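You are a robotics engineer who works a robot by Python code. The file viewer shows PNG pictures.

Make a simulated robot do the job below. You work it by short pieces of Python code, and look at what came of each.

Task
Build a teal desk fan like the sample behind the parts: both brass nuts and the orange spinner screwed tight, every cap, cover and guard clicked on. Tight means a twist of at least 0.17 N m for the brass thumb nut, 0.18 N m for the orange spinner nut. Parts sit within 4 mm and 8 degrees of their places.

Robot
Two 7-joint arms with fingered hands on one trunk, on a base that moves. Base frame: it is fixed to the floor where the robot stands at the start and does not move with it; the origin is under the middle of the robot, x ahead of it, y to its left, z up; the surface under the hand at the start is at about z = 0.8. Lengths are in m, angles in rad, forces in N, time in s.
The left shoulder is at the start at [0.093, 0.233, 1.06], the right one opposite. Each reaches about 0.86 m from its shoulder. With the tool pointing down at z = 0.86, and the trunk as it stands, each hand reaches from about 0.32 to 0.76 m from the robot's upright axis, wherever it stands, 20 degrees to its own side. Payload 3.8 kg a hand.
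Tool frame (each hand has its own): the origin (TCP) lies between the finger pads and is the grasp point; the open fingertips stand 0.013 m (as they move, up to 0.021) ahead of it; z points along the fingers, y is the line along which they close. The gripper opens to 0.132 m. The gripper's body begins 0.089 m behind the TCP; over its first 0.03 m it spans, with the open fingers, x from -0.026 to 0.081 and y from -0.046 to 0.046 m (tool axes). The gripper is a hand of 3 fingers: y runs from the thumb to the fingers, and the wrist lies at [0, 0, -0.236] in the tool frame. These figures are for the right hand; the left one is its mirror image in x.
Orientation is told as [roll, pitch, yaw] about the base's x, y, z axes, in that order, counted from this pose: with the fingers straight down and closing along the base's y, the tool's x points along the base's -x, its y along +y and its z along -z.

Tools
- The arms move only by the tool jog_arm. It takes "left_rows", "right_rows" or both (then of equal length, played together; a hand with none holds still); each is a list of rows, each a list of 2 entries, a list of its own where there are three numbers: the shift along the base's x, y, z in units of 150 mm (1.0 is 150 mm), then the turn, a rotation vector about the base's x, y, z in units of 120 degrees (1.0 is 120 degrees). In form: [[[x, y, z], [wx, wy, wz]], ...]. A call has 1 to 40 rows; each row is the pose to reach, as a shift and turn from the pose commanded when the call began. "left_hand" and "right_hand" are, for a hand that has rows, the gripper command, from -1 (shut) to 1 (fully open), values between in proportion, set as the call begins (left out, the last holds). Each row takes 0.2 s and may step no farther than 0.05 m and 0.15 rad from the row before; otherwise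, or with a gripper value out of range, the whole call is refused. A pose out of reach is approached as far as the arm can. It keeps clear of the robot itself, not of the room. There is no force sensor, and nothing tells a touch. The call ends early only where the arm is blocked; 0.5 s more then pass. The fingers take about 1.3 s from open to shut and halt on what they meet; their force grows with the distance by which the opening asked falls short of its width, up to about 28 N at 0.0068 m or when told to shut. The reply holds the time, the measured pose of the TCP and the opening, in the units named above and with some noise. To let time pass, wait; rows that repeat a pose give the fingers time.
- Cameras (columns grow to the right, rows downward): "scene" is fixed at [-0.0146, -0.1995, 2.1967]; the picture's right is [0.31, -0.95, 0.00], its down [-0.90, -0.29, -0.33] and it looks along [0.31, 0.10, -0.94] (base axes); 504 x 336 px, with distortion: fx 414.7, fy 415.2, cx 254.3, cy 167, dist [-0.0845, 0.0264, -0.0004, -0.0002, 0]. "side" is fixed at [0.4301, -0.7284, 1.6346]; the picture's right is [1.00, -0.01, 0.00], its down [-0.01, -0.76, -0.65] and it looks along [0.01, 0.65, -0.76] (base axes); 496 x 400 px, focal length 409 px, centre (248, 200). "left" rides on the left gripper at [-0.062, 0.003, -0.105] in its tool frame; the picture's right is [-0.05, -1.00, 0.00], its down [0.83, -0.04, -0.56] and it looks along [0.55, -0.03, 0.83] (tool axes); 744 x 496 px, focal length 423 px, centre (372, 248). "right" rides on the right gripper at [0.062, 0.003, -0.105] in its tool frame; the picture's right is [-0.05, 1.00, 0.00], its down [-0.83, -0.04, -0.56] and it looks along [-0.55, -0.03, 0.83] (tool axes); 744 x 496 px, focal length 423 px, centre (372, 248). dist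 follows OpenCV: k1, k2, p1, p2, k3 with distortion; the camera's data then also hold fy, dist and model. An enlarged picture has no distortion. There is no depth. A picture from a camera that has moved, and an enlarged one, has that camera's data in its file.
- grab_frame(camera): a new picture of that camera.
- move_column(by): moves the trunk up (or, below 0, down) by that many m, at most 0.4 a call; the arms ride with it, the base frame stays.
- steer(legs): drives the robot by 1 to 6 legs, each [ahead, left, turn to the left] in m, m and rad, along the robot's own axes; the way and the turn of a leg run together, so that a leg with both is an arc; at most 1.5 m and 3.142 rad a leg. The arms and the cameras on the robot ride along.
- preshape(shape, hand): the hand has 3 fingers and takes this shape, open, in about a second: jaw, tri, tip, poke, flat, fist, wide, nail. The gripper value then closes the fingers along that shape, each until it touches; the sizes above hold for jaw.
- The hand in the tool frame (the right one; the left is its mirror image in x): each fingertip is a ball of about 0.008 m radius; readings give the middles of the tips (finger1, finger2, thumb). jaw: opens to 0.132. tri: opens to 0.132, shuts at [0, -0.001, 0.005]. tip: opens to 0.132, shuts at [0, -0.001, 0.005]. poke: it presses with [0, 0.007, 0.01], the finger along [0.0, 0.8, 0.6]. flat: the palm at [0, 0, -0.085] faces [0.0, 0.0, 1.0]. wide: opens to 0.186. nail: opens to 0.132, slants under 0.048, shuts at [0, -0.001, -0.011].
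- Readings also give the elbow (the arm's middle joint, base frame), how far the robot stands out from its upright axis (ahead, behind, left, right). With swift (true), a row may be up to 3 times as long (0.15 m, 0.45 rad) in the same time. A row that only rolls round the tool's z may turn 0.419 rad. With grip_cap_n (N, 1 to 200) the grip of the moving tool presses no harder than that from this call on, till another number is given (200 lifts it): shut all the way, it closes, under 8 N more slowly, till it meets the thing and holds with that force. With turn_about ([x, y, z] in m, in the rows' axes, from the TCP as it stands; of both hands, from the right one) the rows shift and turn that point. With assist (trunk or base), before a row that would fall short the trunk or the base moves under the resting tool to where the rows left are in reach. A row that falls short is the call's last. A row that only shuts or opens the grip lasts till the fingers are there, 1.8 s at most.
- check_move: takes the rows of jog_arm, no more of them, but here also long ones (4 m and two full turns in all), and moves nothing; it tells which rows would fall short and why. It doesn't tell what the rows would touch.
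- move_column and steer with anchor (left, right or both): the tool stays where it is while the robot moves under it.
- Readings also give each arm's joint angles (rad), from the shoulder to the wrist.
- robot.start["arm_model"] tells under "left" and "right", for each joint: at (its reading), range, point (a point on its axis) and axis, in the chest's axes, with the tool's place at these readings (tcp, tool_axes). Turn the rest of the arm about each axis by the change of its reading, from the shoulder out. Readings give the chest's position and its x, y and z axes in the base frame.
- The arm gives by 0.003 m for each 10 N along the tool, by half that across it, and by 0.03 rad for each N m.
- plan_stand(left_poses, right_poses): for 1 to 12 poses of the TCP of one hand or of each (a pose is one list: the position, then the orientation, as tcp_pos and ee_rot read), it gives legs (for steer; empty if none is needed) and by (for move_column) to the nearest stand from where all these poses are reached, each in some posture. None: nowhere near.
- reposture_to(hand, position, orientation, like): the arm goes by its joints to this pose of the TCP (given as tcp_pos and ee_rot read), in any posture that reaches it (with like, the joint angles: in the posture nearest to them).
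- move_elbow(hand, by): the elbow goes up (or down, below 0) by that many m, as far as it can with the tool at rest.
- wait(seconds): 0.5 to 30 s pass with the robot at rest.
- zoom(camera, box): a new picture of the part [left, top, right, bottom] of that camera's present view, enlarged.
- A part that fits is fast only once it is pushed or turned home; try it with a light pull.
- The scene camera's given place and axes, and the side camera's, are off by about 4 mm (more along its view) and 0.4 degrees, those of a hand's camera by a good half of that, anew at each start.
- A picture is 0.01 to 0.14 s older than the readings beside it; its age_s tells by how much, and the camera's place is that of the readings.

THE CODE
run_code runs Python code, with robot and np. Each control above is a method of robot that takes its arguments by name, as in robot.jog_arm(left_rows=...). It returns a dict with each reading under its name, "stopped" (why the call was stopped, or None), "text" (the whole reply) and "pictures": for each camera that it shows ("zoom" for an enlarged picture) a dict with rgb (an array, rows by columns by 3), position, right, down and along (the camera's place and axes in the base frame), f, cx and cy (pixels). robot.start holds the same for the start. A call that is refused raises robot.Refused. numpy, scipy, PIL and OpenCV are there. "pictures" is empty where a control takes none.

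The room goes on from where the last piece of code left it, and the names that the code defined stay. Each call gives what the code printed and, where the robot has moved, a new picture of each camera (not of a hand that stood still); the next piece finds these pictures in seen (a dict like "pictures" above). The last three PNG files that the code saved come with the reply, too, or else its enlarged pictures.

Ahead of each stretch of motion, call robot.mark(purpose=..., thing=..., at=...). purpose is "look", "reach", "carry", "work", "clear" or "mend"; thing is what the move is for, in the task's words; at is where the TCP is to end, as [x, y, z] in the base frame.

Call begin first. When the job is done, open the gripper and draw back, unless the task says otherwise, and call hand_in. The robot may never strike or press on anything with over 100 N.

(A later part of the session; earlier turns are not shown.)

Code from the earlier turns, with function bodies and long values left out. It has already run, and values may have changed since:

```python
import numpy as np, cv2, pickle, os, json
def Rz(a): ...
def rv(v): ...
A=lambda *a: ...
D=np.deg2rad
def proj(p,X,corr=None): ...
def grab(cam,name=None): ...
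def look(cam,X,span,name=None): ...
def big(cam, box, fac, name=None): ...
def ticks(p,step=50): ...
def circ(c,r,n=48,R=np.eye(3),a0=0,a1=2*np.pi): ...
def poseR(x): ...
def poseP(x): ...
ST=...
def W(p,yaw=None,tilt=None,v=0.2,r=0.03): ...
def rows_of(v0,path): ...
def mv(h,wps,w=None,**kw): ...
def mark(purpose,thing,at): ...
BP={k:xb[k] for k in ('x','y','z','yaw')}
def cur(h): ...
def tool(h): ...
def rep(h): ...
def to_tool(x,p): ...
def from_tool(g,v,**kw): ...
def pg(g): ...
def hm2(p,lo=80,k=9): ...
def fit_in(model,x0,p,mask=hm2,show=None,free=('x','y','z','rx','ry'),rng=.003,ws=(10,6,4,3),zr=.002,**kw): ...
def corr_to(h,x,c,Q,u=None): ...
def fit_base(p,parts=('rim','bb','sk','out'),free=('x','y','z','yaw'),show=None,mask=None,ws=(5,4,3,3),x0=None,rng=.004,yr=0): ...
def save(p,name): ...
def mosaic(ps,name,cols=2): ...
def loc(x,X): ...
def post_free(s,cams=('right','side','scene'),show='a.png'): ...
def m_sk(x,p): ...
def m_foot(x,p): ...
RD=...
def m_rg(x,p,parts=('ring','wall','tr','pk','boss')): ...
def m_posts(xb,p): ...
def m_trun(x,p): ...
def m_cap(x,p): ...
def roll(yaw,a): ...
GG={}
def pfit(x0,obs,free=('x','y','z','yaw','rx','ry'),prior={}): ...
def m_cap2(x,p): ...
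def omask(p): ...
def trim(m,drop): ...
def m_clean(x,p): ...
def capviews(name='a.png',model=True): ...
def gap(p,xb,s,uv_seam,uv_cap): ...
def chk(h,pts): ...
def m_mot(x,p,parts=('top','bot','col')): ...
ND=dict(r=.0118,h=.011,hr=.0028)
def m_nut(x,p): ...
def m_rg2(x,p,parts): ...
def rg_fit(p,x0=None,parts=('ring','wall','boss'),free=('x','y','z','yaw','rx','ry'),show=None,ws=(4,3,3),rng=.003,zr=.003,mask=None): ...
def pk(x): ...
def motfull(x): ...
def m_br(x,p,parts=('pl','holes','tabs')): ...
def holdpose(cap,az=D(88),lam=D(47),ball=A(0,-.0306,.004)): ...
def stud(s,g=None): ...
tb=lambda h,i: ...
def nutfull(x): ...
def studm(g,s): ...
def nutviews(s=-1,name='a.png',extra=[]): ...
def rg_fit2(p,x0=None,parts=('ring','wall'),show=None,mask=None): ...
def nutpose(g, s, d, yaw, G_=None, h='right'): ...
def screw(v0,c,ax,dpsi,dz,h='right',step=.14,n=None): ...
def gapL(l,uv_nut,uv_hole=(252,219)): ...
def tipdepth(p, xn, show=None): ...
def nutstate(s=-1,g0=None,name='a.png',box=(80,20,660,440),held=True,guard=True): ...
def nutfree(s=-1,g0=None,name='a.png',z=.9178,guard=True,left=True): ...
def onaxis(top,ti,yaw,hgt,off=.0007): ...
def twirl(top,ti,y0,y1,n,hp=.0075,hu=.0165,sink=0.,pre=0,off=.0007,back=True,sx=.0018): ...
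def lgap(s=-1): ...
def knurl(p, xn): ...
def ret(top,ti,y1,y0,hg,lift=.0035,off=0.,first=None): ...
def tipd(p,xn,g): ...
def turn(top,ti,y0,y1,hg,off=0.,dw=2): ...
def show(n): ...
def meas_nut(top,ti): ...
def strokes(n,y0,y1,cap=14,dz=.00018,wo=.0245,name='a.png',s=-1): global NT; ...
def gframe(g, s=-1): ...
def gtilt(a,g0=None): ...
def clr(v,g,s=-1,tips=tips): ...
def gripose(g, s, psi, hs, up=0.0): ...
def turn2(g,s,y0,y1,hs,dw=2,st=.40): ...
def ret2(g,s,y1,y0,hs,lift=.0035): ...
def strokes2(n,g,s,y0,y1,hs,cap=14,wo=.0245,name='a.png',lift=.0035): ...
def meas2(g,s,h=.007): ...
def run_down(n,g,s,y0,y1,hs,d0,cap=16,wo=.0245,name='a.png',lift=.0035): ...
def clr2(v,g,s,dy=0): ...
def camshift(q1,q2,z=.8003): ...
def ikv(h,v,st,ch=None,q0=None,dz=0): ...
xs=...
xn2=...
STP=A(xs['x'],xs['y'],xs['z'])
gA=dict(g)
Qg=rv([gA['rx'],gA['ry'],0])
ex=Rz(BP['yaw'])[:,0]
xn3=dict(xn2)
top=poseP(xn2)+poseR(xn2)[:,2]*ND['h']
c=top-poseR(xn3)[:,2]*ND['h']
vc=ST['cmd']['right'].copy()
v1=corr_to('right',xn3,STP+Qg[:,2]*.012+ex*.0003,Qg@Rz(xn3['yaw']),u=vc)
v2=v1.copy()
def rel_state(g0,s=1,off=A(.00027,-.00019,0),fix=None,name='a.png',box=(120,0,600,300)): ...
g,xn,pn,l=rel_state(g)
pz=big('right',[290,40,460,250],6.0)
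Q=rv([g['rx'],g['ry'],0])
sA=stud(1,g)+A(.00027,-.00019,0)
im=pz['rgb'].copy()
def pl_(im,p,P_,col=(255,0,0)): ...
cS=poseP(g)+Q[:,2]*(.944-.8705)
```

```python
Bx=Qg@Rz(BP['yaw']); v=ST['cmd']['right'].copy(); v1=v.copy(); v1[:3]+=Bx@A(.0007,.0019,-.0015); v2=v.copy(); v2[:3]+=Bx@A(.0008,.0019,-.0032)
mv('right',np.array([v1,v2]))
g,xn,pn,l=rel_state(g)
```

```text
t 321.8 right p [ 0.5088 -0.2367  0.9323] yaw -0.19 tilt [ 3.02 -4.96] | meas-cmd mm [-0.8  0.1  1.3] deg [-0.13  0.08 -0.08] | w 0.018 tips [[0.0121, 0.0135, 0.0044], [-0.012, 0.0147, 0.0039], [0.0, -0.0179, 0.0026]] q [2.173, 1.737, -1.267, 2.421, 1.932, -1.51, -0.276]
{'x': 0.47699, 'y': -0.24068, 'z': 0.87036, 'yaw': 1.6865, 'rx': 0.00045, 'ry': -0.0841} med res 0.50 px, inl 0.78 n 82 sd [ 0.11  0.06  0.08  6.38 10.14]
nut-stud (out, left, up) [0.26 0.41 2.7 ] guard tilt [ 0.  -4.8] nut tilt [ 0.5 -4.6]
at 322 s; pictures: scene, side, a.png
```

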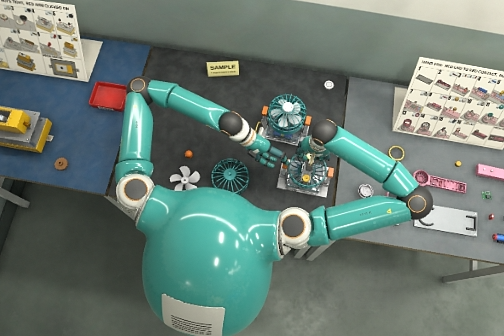

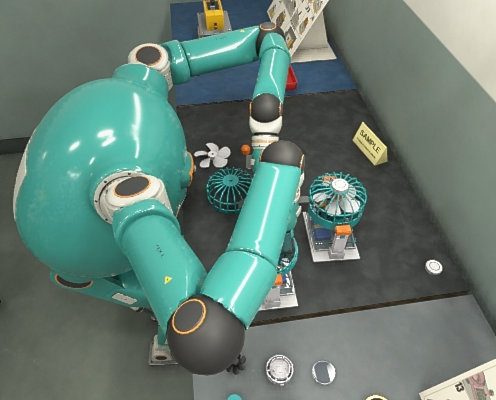

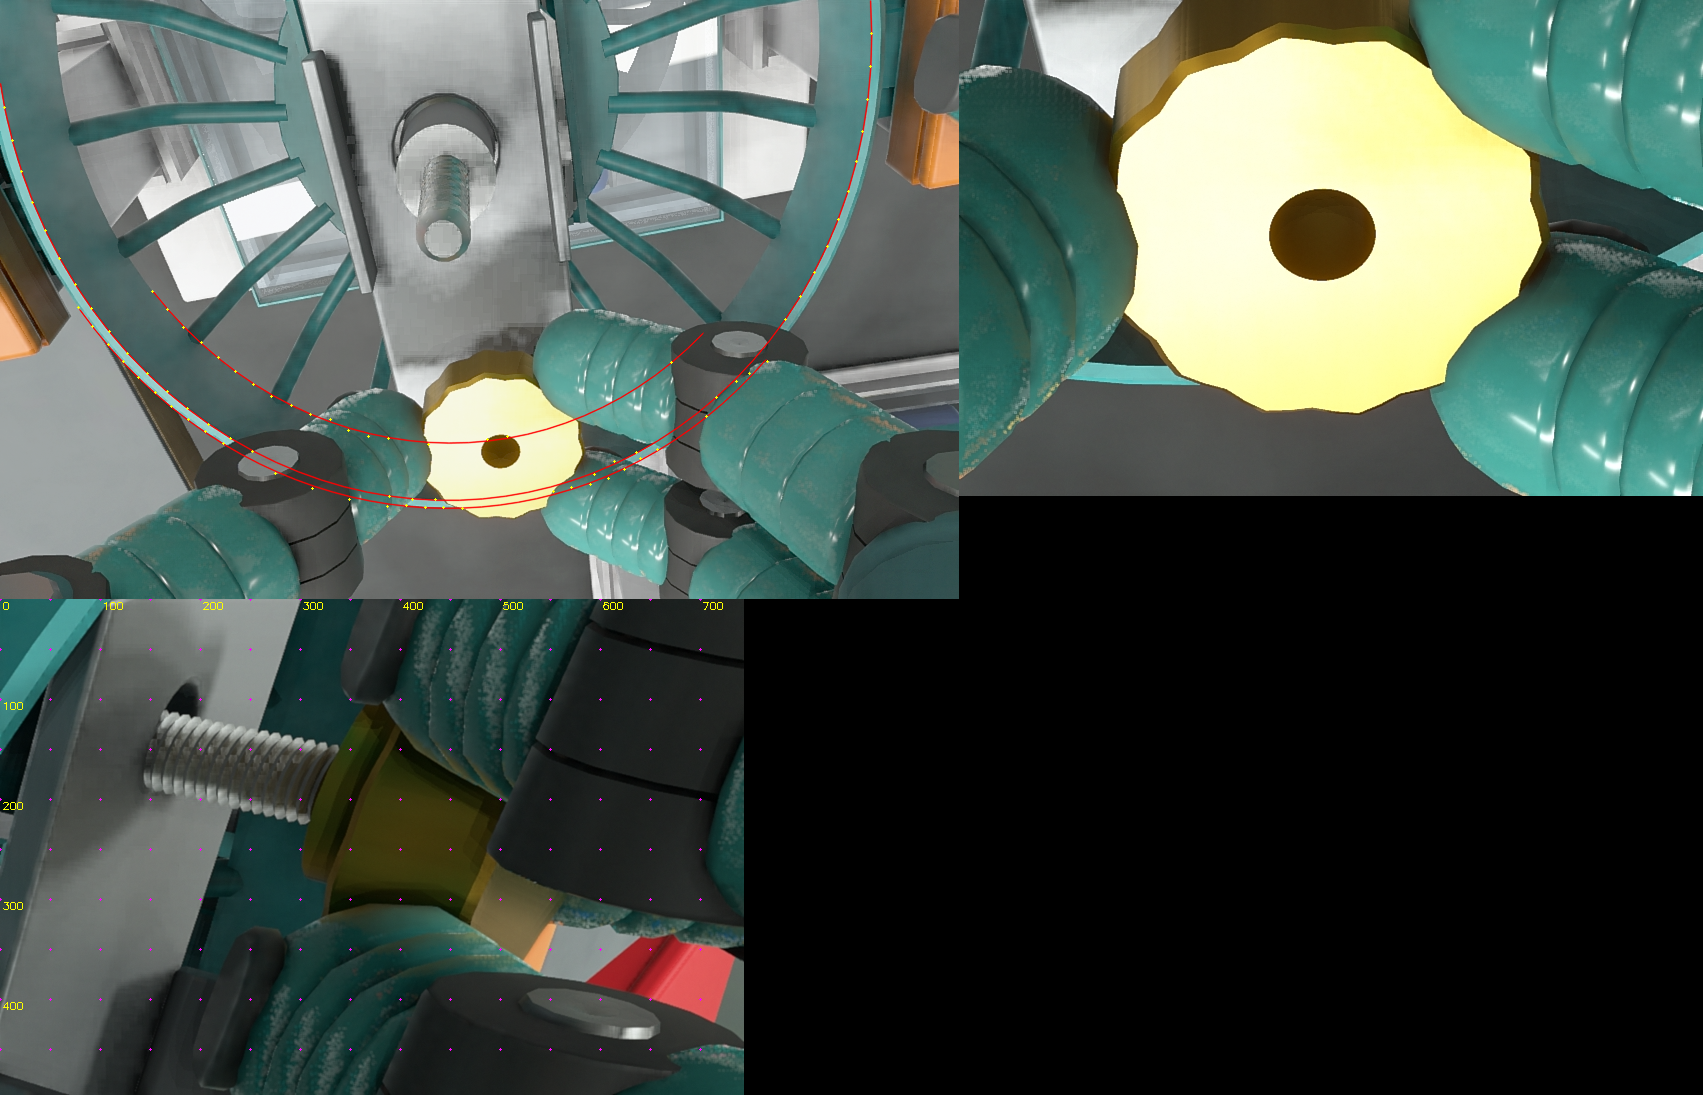

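```python
v=ST['cmd']['right'].copy(); P_=[]
for dy,dz in ((-.0003,-.0015),(-.0003,-.0035),(-.0003,-.0055),(-.0003,-.007)):
    u=v.copy(); u[:3]+=Bx@A(.0001,dy,dz); P_.append(u)
mv('right',np.array(P_),contact='right')
g,xn,pn,l=rel_state(g)
```

```text
t 322.9 right p [ 0.51   -0.2368  0.9252] yaw -0.30 tilt [ 3.02 -4.98] | meas-cmd mm [ 0.5  0.1 -0.1] deg [-0.11 -0.   -0.03] | w 0.018 tips [[0.0121, 0.0135, 0.0044], [-0.012, 0.0147, 0.0039], [0.0, -0.0179, 0.0026]] q [2.154, 1.735, -1.276, 2.428, 1.909, -1.492, -0.274]
{'x': 0.47598, 'y': -0.24021, 'z': 0.87083, 'yaw': 1.6865, 'rx': 0.00407, 'ry': -0.01291} med res 0.50 px, inl 0.73 n 79 sd [0.14 0.04 0.1  6.81 8.31]
nut-stud (out, left, up) [-1.05  0.13 -2.55] guard tilt [ 0.2 -0.7] nut tilt [ 0.5 -4.6]
at 323 s; pictures: scene, right, side, a.png
```

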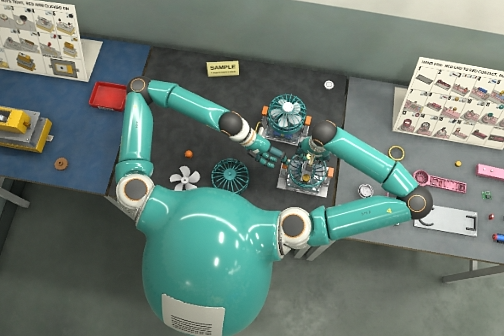

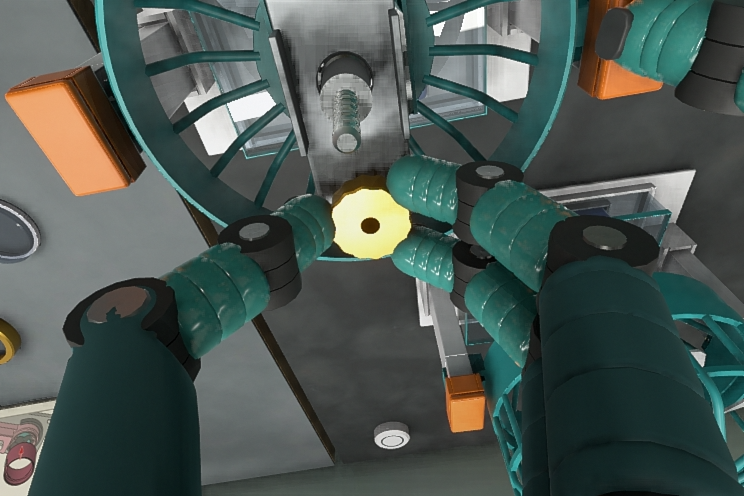

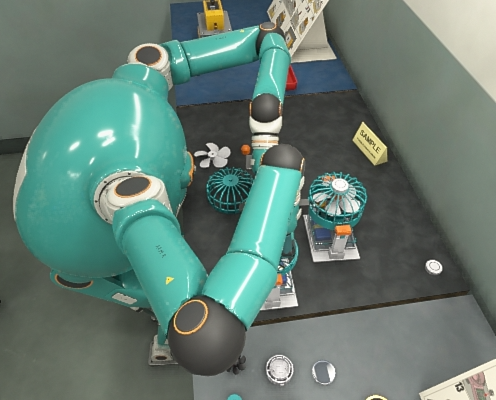

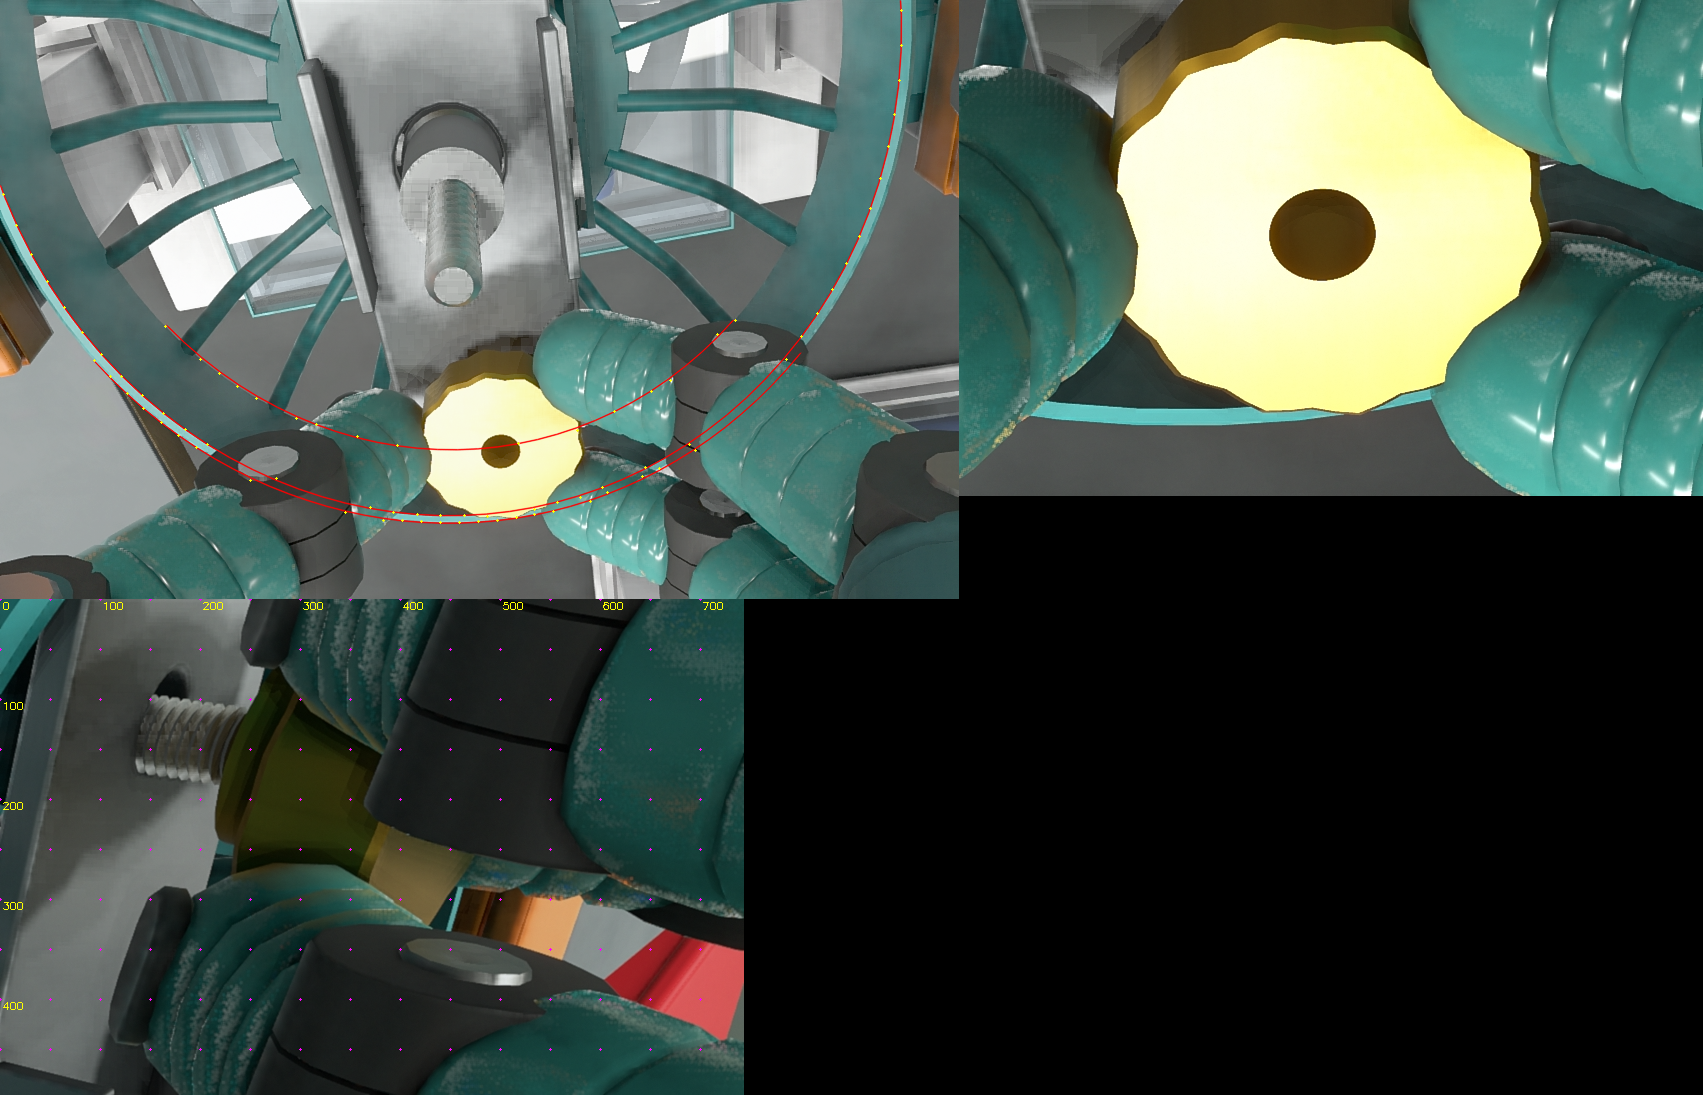

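```python
Qc=rv([g['rx'],g['ry'],0]); piv=poseP(g)+Qc[:,2]*RD['tz']; ay=Rz(BP['yaw'])[:,1]; a0=g['ry']
vc=ST['cmd']['right'].copy(); nb=poseP(xn)+ex*.0003; P_=[]
for fa,ft,dd in ((.05,.25,0),(.2,.55,-.0012),(.5,.85,-.003),(.8,1,-.0048),(1,1,-.0064),(1,1,-.0074)):
    Rr=rv(ay*(D(4.2)-a0)*fa); c=piv+Rr@(nb+Qc[:,2]*dd-piv)
    Qt=Rr@Qc; Qn=rv([xn['rx'],xn['ry'],0]); from scipy.spatial.transform import Rotation as Ro
    Qi=rv(Ro.from_matrix(Qt@Qn.T).as_rotvec()*ft)@Qn
    P_.append(corr_to('right',xn,c,Qi@Rz(xn['yaw']),u=vc))
P_=np.array(P_); print(np.round(P_,4))
mv('right',P_,contact='right')
g,xn,pn,l=rel_state(gtilt(4.2)); print(tipd(pn,xn,dict(rx=xn['rx'],ry=xn['ry'])))
```

```text
[[ 0.5101 -0.2368  0.9252 -0.0037  0.0515 -0.0687]
 [ 0.5107 -0.2368  0.9236 -0.0043  0.0493 -0.0403]
 [ 0.5116 -0.2367  0.9209 -0.0054  0.045   0.0068]
 [ 0.5123 -0.2366  0.9181 -0.0063  0.0408  0.0489]
 [ 0.5126 -0.2366  0.9159 -0.0067  0.039   0.066 ]
 [ 0.5125 -0.2366  0.9149 -0.0067  0.039   0.066 ]]
t 324.4 right p [ 0.5136 -0.2361  0.9156] yaw -0.42 tilt [2.08 3.69] | meas-cmd mm [1.1 0.5 0.7] deg [-0.04 -0.15 -0.09] | w 0.0181 tips [[0.0129, 0.0132, 0.0039], [-0.012, 0.0147, 0.0039], [0.0, -0.0179, 0.0026]] q [2.115, 1.662, -1.304, 2.304, 1.984, -1.548, -0.335]
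{'x': 0.47344, 'y': -0.24045, 'z': 0.87098, 'yaw': 1.6865, 'rx': -0.02202, 'ry': 0.1161} med res 0.55 px, inl 0.84 n 75 sd [ 0.18  0.04  0.13  9.24 11.25]
nut-stud (out, left, up) [-0.72 -0.1  -7.71] guard tilt [-1.3  6.7] nut tilt [-0.5  4.1]
(np.float64(-3.22), np.float64(1.47))
at 324 s; pictures: scene, right, side, a.png
```

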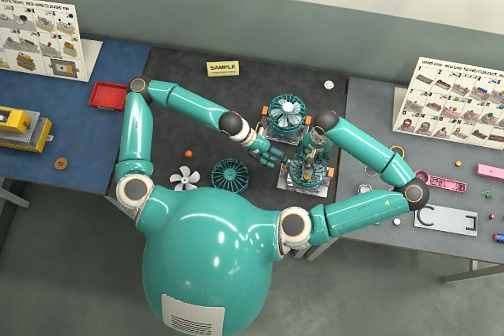

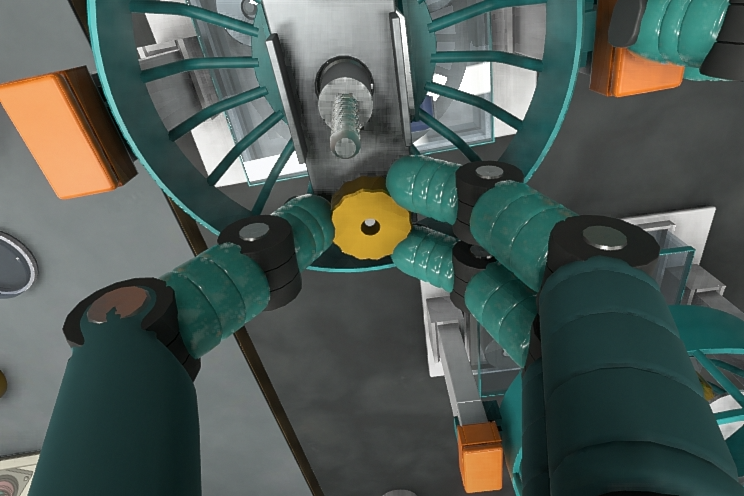

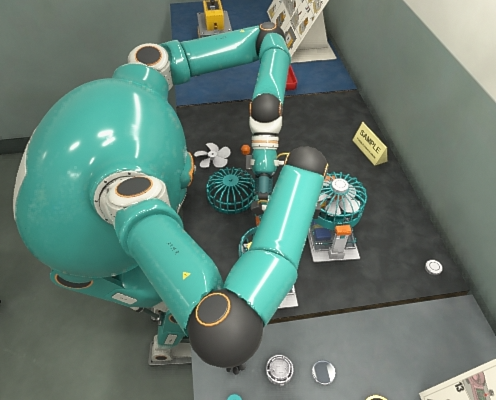

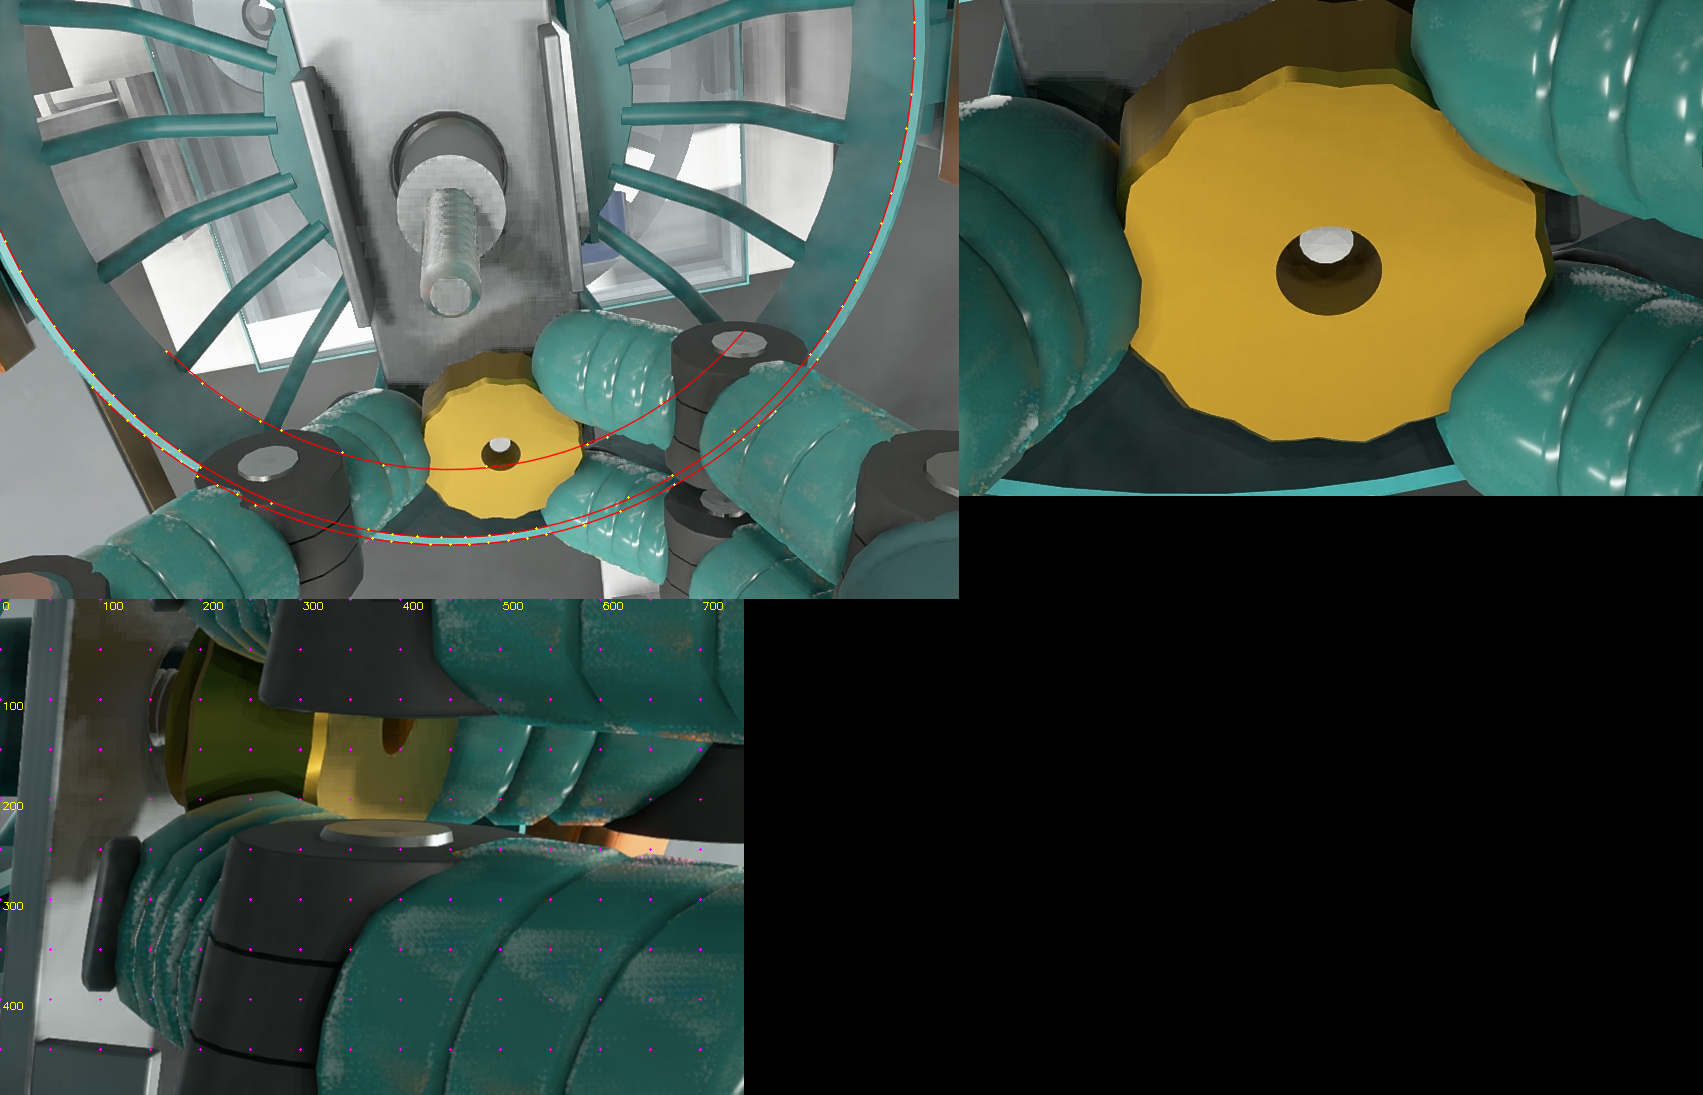

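```python
GA=gtilt(4.4); print(stud(1,GA)); top=poseP(xn)+poseR(xn)[:,2]*ND['h']; tp,R=tool('right'); print('nut top',top,'cmd tcp',ST['cmd']['right'][:3],'in tool',R.T@(top-tp)*1000, 'guard 6.7 axis at top',stud(1,gtilt(6.7))+rv(ay*D(6.7))[:,2]*.0032)
GA['x']+=.0002; GA['y']+=.0008
HA=(10.6,10.2,10.4)
for th in (-48,-60,-72,-100,-128,-140,-150):
    v=gripose(GA,1,D(th+96.3),HA); print(th,np.round(v[:3],4),np.degrees(v[3:]).round(1),'closed',clr2(v,GA,1).round(1).tolist(),'open',clr2(gripose(GA,1,D(th+96.3),HA,.0035),GA,1,.004).round(1).min(0))
T_=turn2(GA,1,D(47),D(-53),HA); print(len(T_))
t=robot.check_move(right_rows=rows_of(ST['cmd']['right'],T_))['text']; print(t[:400])
```

```text
[ 0.5119 -0.2371  0.9117]
nut top [ 0.5136 -0.2358  0.915 ] cmd tcp [ 0.5125 -0.2366  0.9149] in tool [-0.0542  0.2486  0.5582] guard 6.7 axis at top [ 0.5128 -0.237   0.9134]
-48 [ 0.5129 -0.2363  0.9193] [48.2  0.7  7.2] closed [[3.2, 34.8], [13.2, 13.4], [26.1, 2.1]] open [2.7 4.4]
-60 [ 0.5128 -0.2364  0.9193] [36.2  1.3  6.9] closed [[0.8, 32.9], [17.3, 10.5], [23.1, 4.1]] open [2.5 4.6]
-72 [ 0.5128 -0.2364  0.9193] [24.2  1.8  6.4] closed [[-1.2, 28.7], [20.9, 7.4], [19.7, 6.8]] open [3.5 6.2]
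-100 [ 0.5127 -0.2364  0.9193] [-3.8  2.5  5.1] closed [[5.9, 18.7], [28.2, 1.7], [11.3, 15.3]] open [9.4 5.1]
-128 [ 0.5126 -0.2364  0.9193] [-31.8   2.5   3.6] closed [[14.2, 10.8], [33.4, 1.4], [2.3, 24.0]] open [3.3 5.1]
-140 [ 0.5126 -0.2364  0.9193] [-43.8   2.3   3. ] closed [[17.9, 7.7], [34.9, 1.4], [0.5, 27.6]] open [1.4 5.1]
-150 [ 0.5125 -0.2364  0.9193] [-53.8   2.    2.6] closed [[20.9, 5.6], [33.9, 1.4], [0.9, 30.3]] open [1.3 5.1]
8
every row is in reach
right fingertips at the last pose, as now bent (base frame): [[0.516, -0.219, 0.915], [0.531, -0.237, 0.914], [0.498, -0.247, 0.916]]
at 324 s; pictures: scene, side
```

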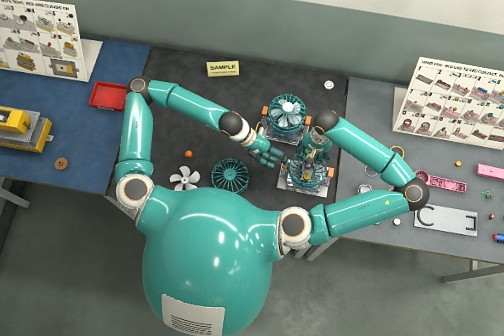

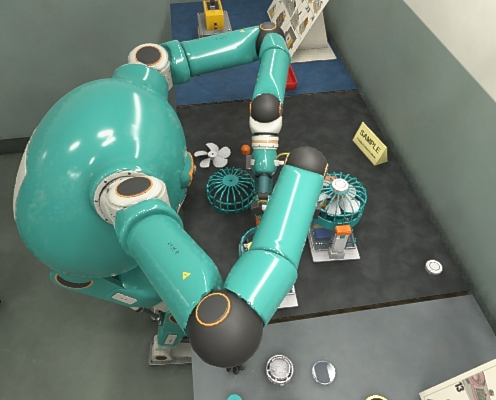

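```python
def ret3(g,s,y1,y0,hs,lift=.0035):
    d=abs(y0-y1); n=max(3,int(np.ceil(d/.43))+1); w=np.r_[.4,np.ones(n-2),.45]; f=np.r_[0,np.cumsum(w)/w.sum()]
    while np.diff(f).max()*d>.44: n+=1; w=np.r_[.4,np.ones(n-2),.45]; f=np.r_[0,np.cumsum(w)/w.sum()]
    dz=np.r_[.8,np.ones(len(f)-3),.6,0]*lift
    return np.array([gripose(g,s,y1+(y0-y1)*k,hs,z) for k,z in zip(f,dz)])
def turn3(g,s,y0,y1,hs,dw=2):
    d=abs(y0-y1); n=3
    while True:
        w=np.r_[.5,np.ones(n-2),.6]; f=np.cumsum(w)/w.sum()
        if d/w.sum()<=.44: break
        n+=1
    return np.array([gripose(g,s,y0,hs)]*dw+[gripose(g,s,y0+(y1-y0)*k,hs) for k in f])
def run3(n,g,s,y0,y1,hs,d0,cap=14,wo=.0245,name='a.png',lift=.0035,h=.008,stop=True):
    ims=[];lg=[]
    for k in range(n):
        ya=ST['cmd']['right'][3]
        mv('right',ret3(g,s,ya,D(y0),hs,lift),wo,swift=True)
        mv('right',turn3(g,s,D(y0),D(y1),hs),.011,grip_cap_n=cap,contact='right',swift=True)
        pn,d,kn=meas2(g,s,h); ims.append(pn); lg.append(lgap(s))
        if stop and (d-d0<.07 or d-d0>.5): print('advance',d-d0); break
        d0=d
    i=sorted(set([0,len(ims)//2,len(ims)-1])); mosaic([ims[k] for k in i]+[lg[k] for k in i],name,len(i)); return d
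mark('work','second brass thumb nut (screw it down)',gripose(GA,1,0,HA)[:3])
dl=run3(1,GA,1,47,-52,HA,-3.2,h=.0096,stop=False)
pr=big('right',[80,0,700,440],1.3); g=rg_fit2(pr,x0=GA); print(np.degrees([g['rx'],g['ry']]))
```

```text
t 325.9 right p [ 0.513  -0.2364  0.9193] yaw 47.02 tilt [0.81 7.32] | meas-cmd mm [ 0.4 -0.3 -0. ] deg [0.2  0.02 0.4 ] | w 0.0221 tips [[0.0118, 0.0161, 0.0031], [-0.0123, 0.0168, 0.0052], [-0.0001, -0.0193, 0.0038]] q [2.126, 1.621, -1.3, 2.243, 2.039, -1.613, -1.176]
t 327.8 right p [ 0.5141 -0.2398  0.9195] yaw -51.69 tilt [1.68 2.24] | meas-cmd mm [ 1.6 -3.4  0.3] deg [ 0.4  -0.36 -0.41] | w 0.0178 tips [[0.0116, 0.0173, 0.0057], [-0.0117, 0.0078, 0.0029], [-0.0001, -0.0172, 0.0026]] q [2.21, 1.677, -1.375, 2.316, 1.984, -1.546, 0.562]
  nut top [ 0.5106 -0.2353  0.9157] tipd -3.05 1.53 knurl [7.0, 0.17, 151.0]
{'x': 0.47278, 'y': -0.2383, 'z': 0.87083, 'yaw': 1.6865, 'rx': -0.01235, 'ry': 0.03695} med res 0.40 px, inl 0.86 n 81 sd [ 0.17  0.34  0.47  7.72 10.47]
[-0.7075  2.1173]
at 328 s; pictures: scene, right, side, a.png
```

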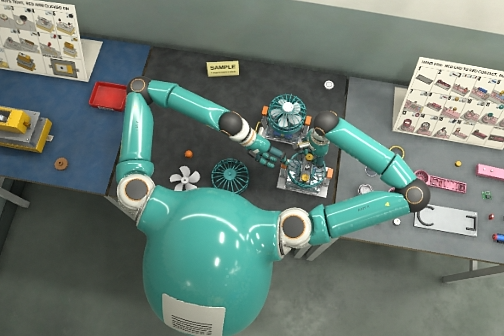

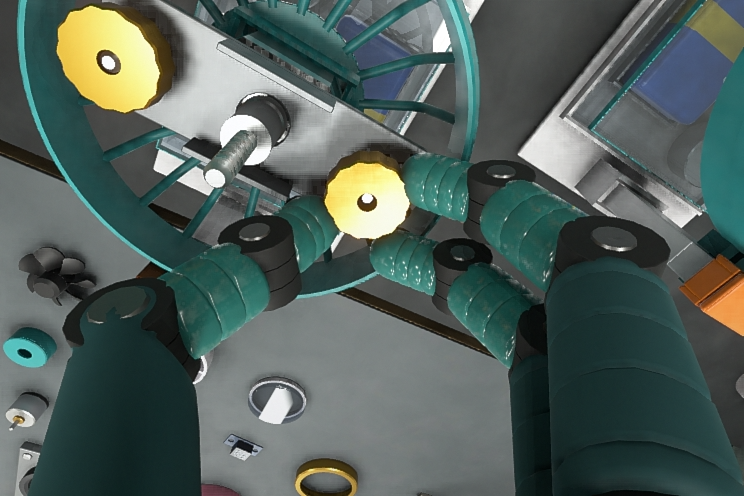

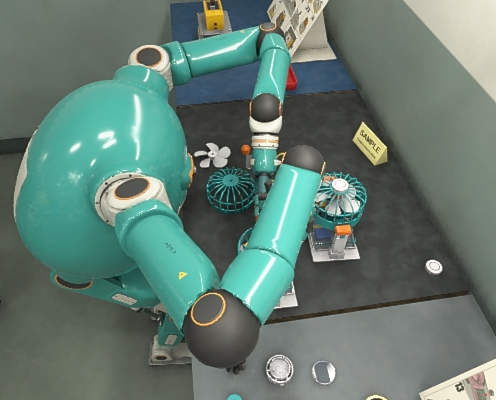

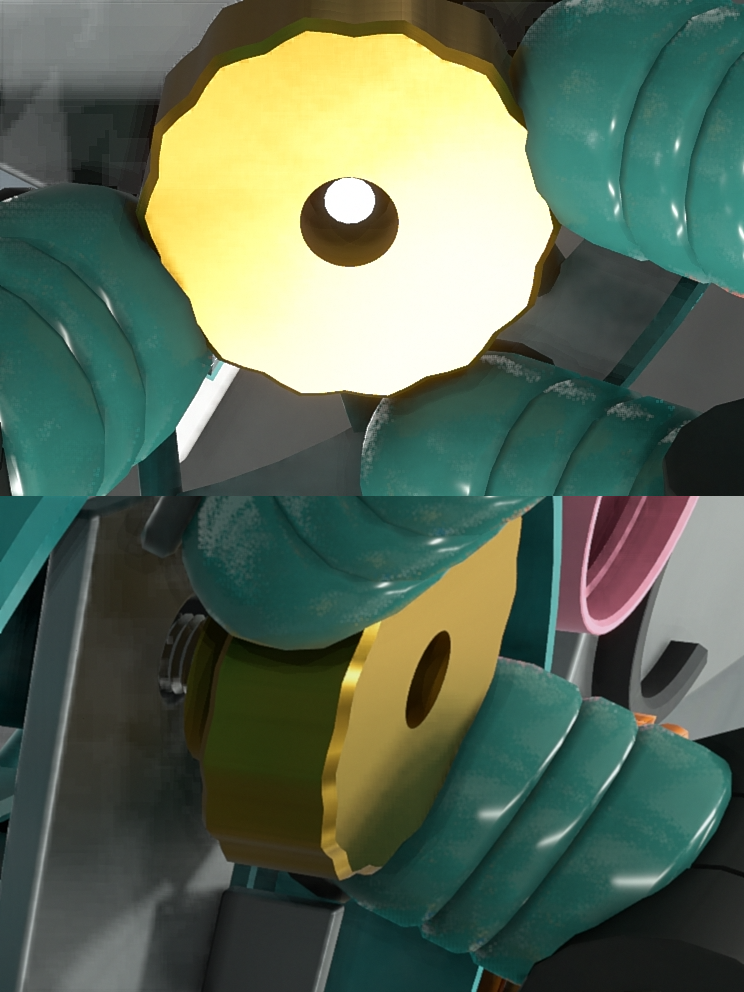

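```python
r=ST['r']; print(r['text']); print(ST['cmd'])
mosaic([grab('left'),look('scene',A(.47,-.18,.98),.3),look('side',A(.47,-.18,.98),.35),big('right',[180,80,560,360],2)],'a.png')
```

```text
t: 327.8
left_tcp_pos: [0.4654, -0.1421, 0.9005]
left_ee_rot: [-0.769, -0.004, -0.058]
left_width: 0.0443
left_shape: jaw
left_fingertips: [[-0.0123, 0.0297, 0.0048], [0.0125, 0.0299, 0.0056], [0.0002, -0.0292, 0.0032]]
left_joint angles: [2.035, 0.784, -1.274, 2.168, -1.606, 0.799, 0.143]
left_elbow: [0.4957, 0.3218, 1.0692]
right_tcp_pos: [0.5136, -0.2396, 0.9198]
right_ee_rot: [-0.011, 0.048, -0.902]
right_width: 0.0178
right_shape: jaw
right_fingertips: [[0.0116, 0.0173, 0.0057], [-0.0117, 0.0078, 0.0029], [-0.0001, -0.0172, 0.0026]]
right_joint angles: [2.21, 1.677, -1.375, 2.316, 1.984, -1.546, 0.562]
right_elbow: [0.3982, -0.5172, 1.1455]
right joints allow a turn about the tool's z of: [2.443, -3.491]
trunk travel left (down, up): [-0.347, 0.135]
robot x, y, heading: [0.1203, -0.0293, 0.104]
stands out: [0.469, 0.28, 0.37, 0.582]
chest position: [0.1662, -0.0253, 1.0454]
chest axes: [[0.8664, 0.0884, -0.4915], [-0.1011, 0.9949, 0.0006], [0.4891, 0.0492, 0.8709]]
{'right': array([ 0.5125, -0.2364,  0.9193, -0.9091,  0.0356,  0.0462]), 'left': array([ 0.4665, -0.141 ,  0.8947, -0.0542, -0.7497,  0.0413])}
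at 328 s; pictures: a.png
```

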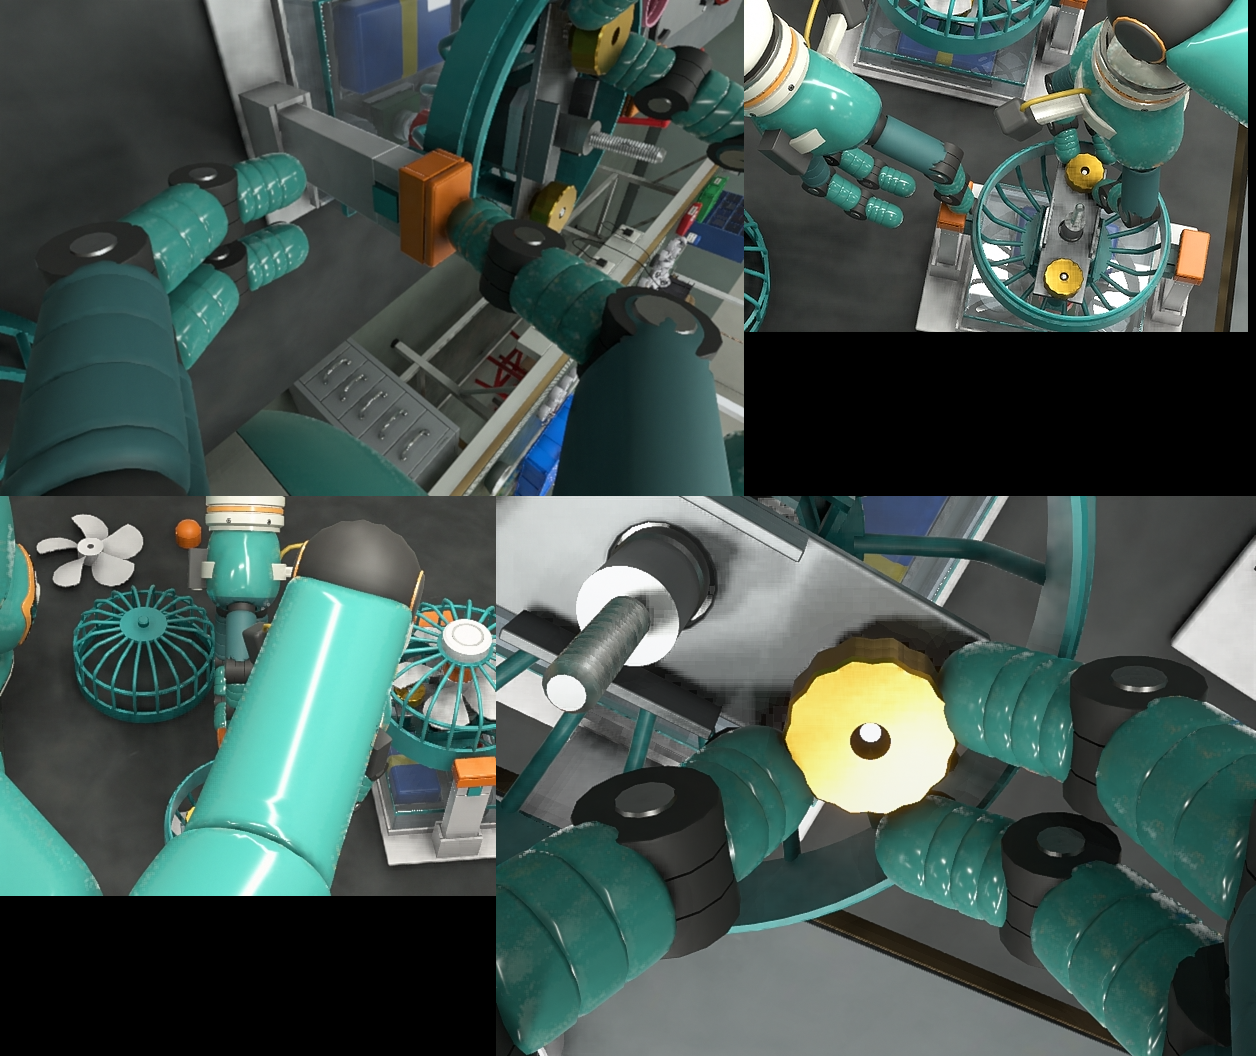

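```python
P_=np.array([gripose(GA,1,D(y),HA,z) for y,z in ((-44,.001),(-30,.0035),(-7,.004),(17,.004),(38,.003),(47,.001))])
mv('right',P_,.026,swift=True)
pn,d,kn=meas2(GA,1,.0096); sh=[]
pr=big('right',[40,0,700,440],1.3); g=rg_fit2(pr,x0=GA,show=sh); print(np.degrees([g['rx'],g['ry']]),stud(1,g))
xb=fit_base(pr,show=sh,yr=.03)
mosaic(sh+[pn,grab('left')],'a.png'); rep('left')
```

```text
t 329.4 right p [ 0.513  -0.2361  0.9207] yaw 46.91 tilt [0.82 7.21] | meas-cmd mm [0.2 0.4 0.6] deg [-0.05  0.04  0.09] | w 0.0232 tips [[0.0116, 0.0195, 0.0051], [-0.0118, 0.0129, 0.0026], [0.0004, -0.0206, 0.0035]] q [2.126, 1.62, -1.304, 2.246, 2.033, -1.607, -1.168]
  nut top [ 0.5109 -0.2375  0.9183] tipd -2.83 1.48 knurl [24.0, 0.19, 148.0]
{'x': 0.47324, 'y': -0.24115, 'z': 0.87154, 'yaw': 1.6865, 'rx': -0.00751, 'ry': 0.05887} med res 0.47 px, inl 0.80 n 100 sd [0.08 0.16 0.2  6.31 8.35]
[-0.4301  3.3732] [ 0.5115 -0.2367  0.9133]
{'x': 0.47638, 'y': -0.24094, 'z': 0.80529, 'yaw': 0.1244} med res 1.03 px, inl 0.67 n 100 sd [0.15 0.13 0.32 2.99]
  base - BP mm [ 3.38 -0.24  0.79 14.2 ]
t 329.4 left p [ 0.4663 -0.1412  0.9004] yaw -3.38 tilt [-43.94   2.41] | meas-cmd mm [-0.2 -0.2  5.7] deg [-0.27 -0.99  0.04] | w 0.0447 tips [[-0.0123, 0.0297, 0.0048], [0.0125, 0.0299, 0.0056], [-0.0003, -0.0324, 0.0037]] q [2.03, 0.78, -1.279, 2.164, -1.611, 0.798, 0.145]
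at 329 s; pictures: scene, right, side, a.png
```

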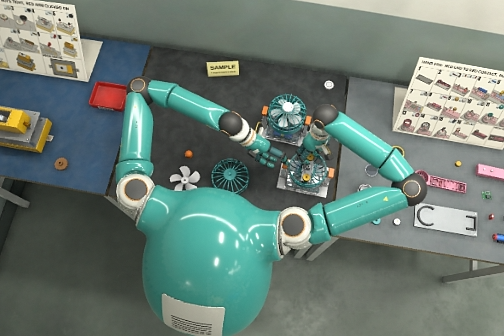

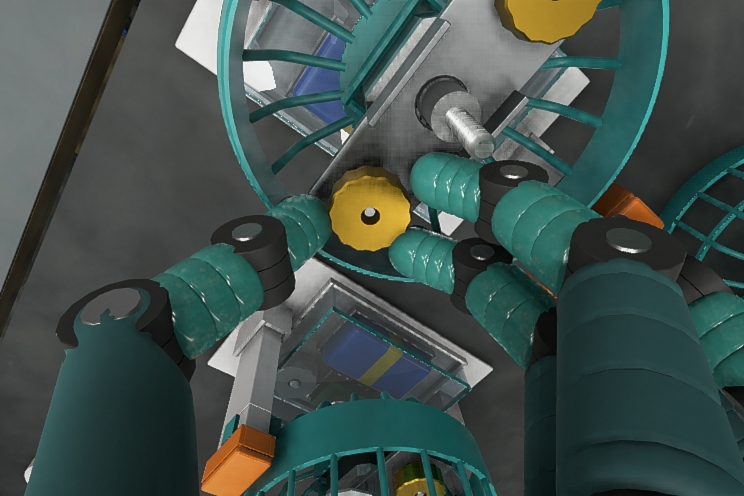

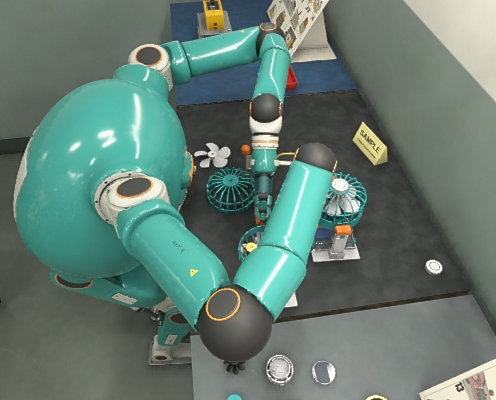

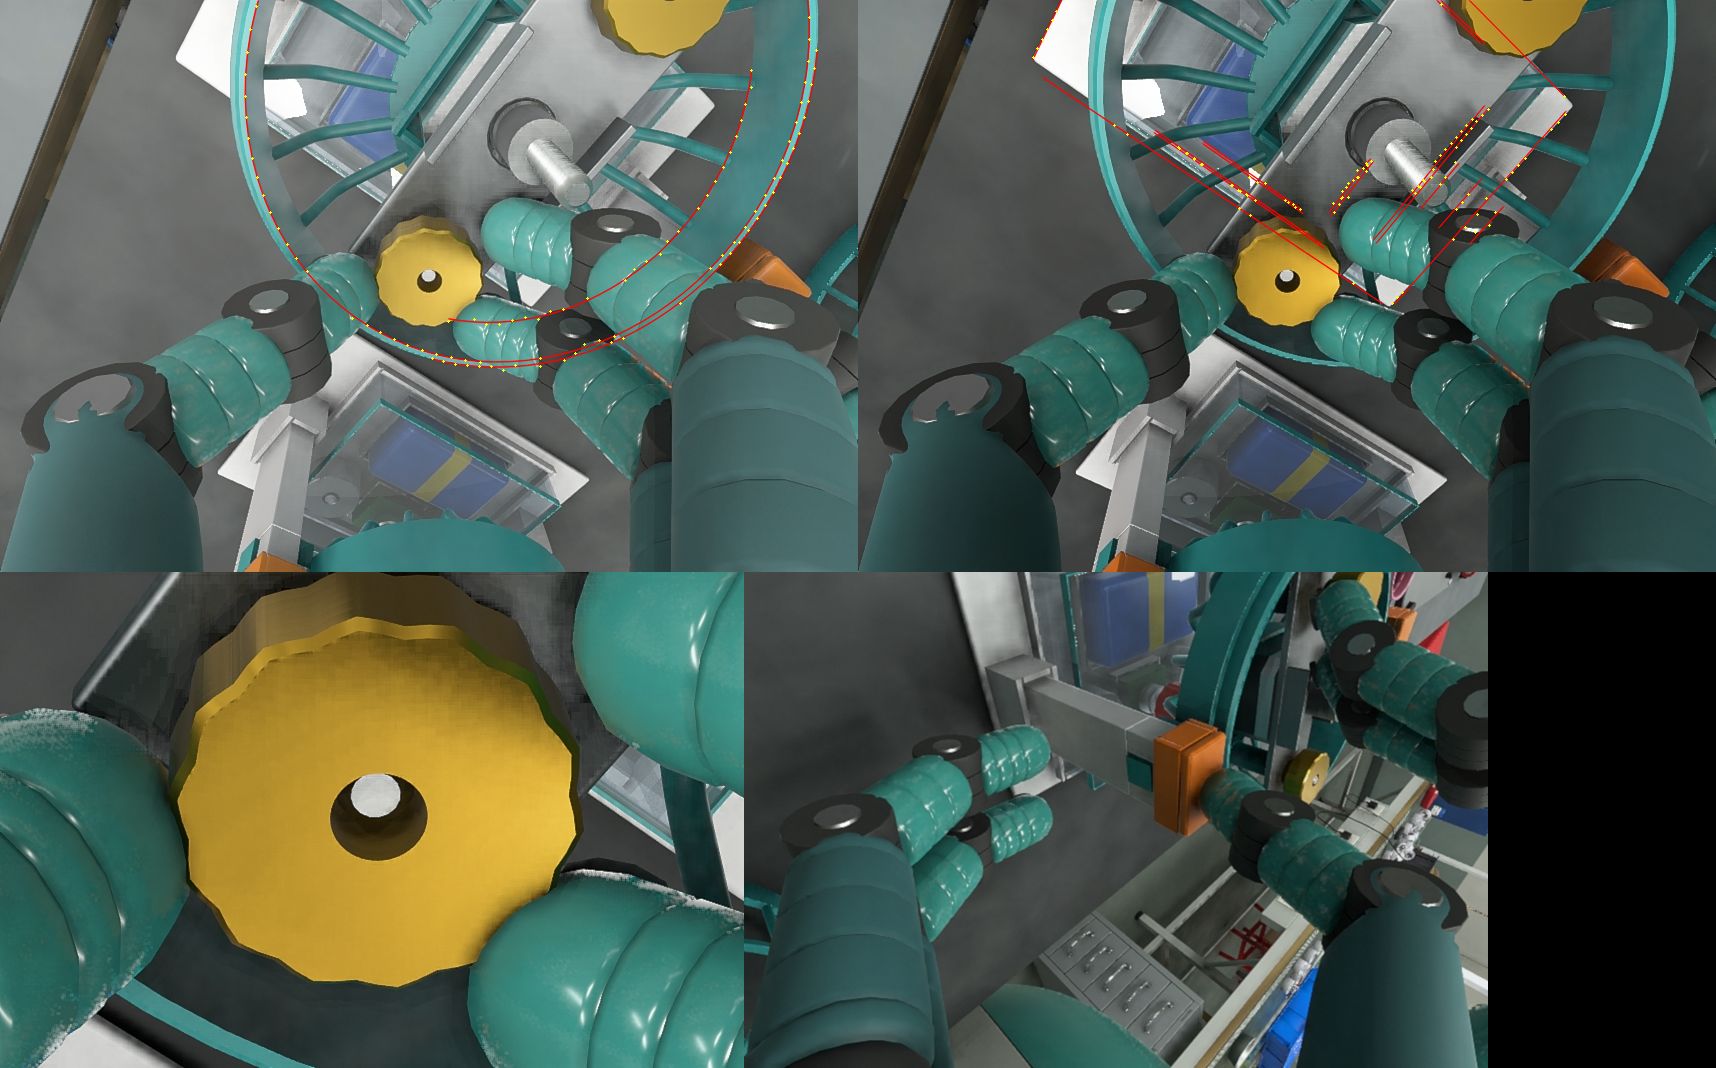

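```python
GA=gtilt(4.4); GA['y']+=.0005; GA['x']-=.0001
HA=(10.3,9.3,8.8)
mv('right',turn3(GA,1,D(47),D(-34),HA),.011,grip_cap_n=14,contact='right',swift=True)
pn,d,kn=meas2(GA,1,.0093)
dl=run3(2,GA,1,47,-34,HA,d,h=.009)
pr=big('right',[80,0,700,440],1.3); g=rg_fit2(pr,x0=GA); print(np.degrees([g['rx'],g['ry']]))
```

```text
t 331.3 right p [ 0.5128 -0.2355  0.9171] yaw -33.95 tilt [4.38 3.55] | meas-cmd mm [ 0.6  1.4 -1.2] deg [ 0.25 -0.29 -0.18] | w 0.019 tips [[0.0111, 0.0149, 0.0049], [-0.0121, 0.0141, 0.0052], [-0.0003, -0.0172, 0.0029]] q [2.154, 1.696, -1.351, 2.307, 2.005, -1.508, 0.216]
  nut top [ 0.5121 -0.2344  0.9167] tipd -2.83 1.48 knurl [24.1, 0.24, 114.0]
t 332.9 right p [ 0.5128 -0.2366  0.9182] yaw 47.01 tilt [0.88 9.31] | meas-cmd mm [0.2 0.  0.1] deg [ 0.16 -0.08 -0.13] | w 0.0226 tips [[0.0123, 0.0177, 0.0061], [-0.0121, 0.0168, 0.0063], [-0.0005, -0.0199, 0.0041]] q [2.129, 1.609, -1.319, 2.224, 2.056, -1.618, -1.185]
t 334.7 right p [ 0.512  -0.2364  0.9179] yaw -33.98 tilt [4.42 3.63] | meas-cmd mm [-0.2  0.5 -0.4] deg [ 0.21 -0.25 -0.1 ] | w 0.0186 tips [[0.0115, 0.0142, 0.0048], [-0.0123, 0.0153, 0.0044], [-0.0004, -0.0178, 0.0033]] q [2.164, 1.698, -1.358, 2.306, 2.011, -1.508, 0.213]
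  nut top [ 0.5117 -0.2353  0.9167] tipd -2.66 1.49 knurl [25.5, 0.24, 113.0]
t 336.2 right p [ 0.5121 -0.2365  0.9179] yaw 46.87 tilt [0.89 9.37] | meas-cmd mm [-0.9  0.3 -0.5] deg [-0.1  -0.06 -0.01] | w 0.0236 tips [[0.0119, 0.017, 0.0044], [-0.0115, 0.0183, 0.0044], [-0.0008, -0.0201, 0.004]] q [2.107, 1.609, -1.297, 2.225, 2.054, -1.621, -1.18]
t 338.2 right p [ 0.5126 -0.2373  0.9173] yaw -33.69 tilt [4.4  3.73] | meas-cmd mm [ 0.3 -0.4 -0.9] deg [ 0.5  -0.27  0.01] | w 0.0169 tips [[0.0125, 0.0135, 0.0046], [-0.0111, 0.0146, 0.0046], [-0.0003, -0.0184, 0.0039]] q [2.145, 1.698, -1.337, 2.304, 2.011, -1.513, 0.208]
  nut top [ 0.5129 -0.237   0.9145] tipd -2.56 1.5 knurl [10.6, 0.24, 109.0]
{'x': 0.47351, 'y': -0.24101, 'z': 0.87057, 'yaw': 1.6865, 'rx': -0.01663, 'ry': 0.08165} med res 0.42 px, inl 0.87 n 84 sd [ 0.22  0.21  0.37  8.78 14.58]
[-0.9529  4.6784]
at 338 s; pictures: scene, right, side, a.png
```

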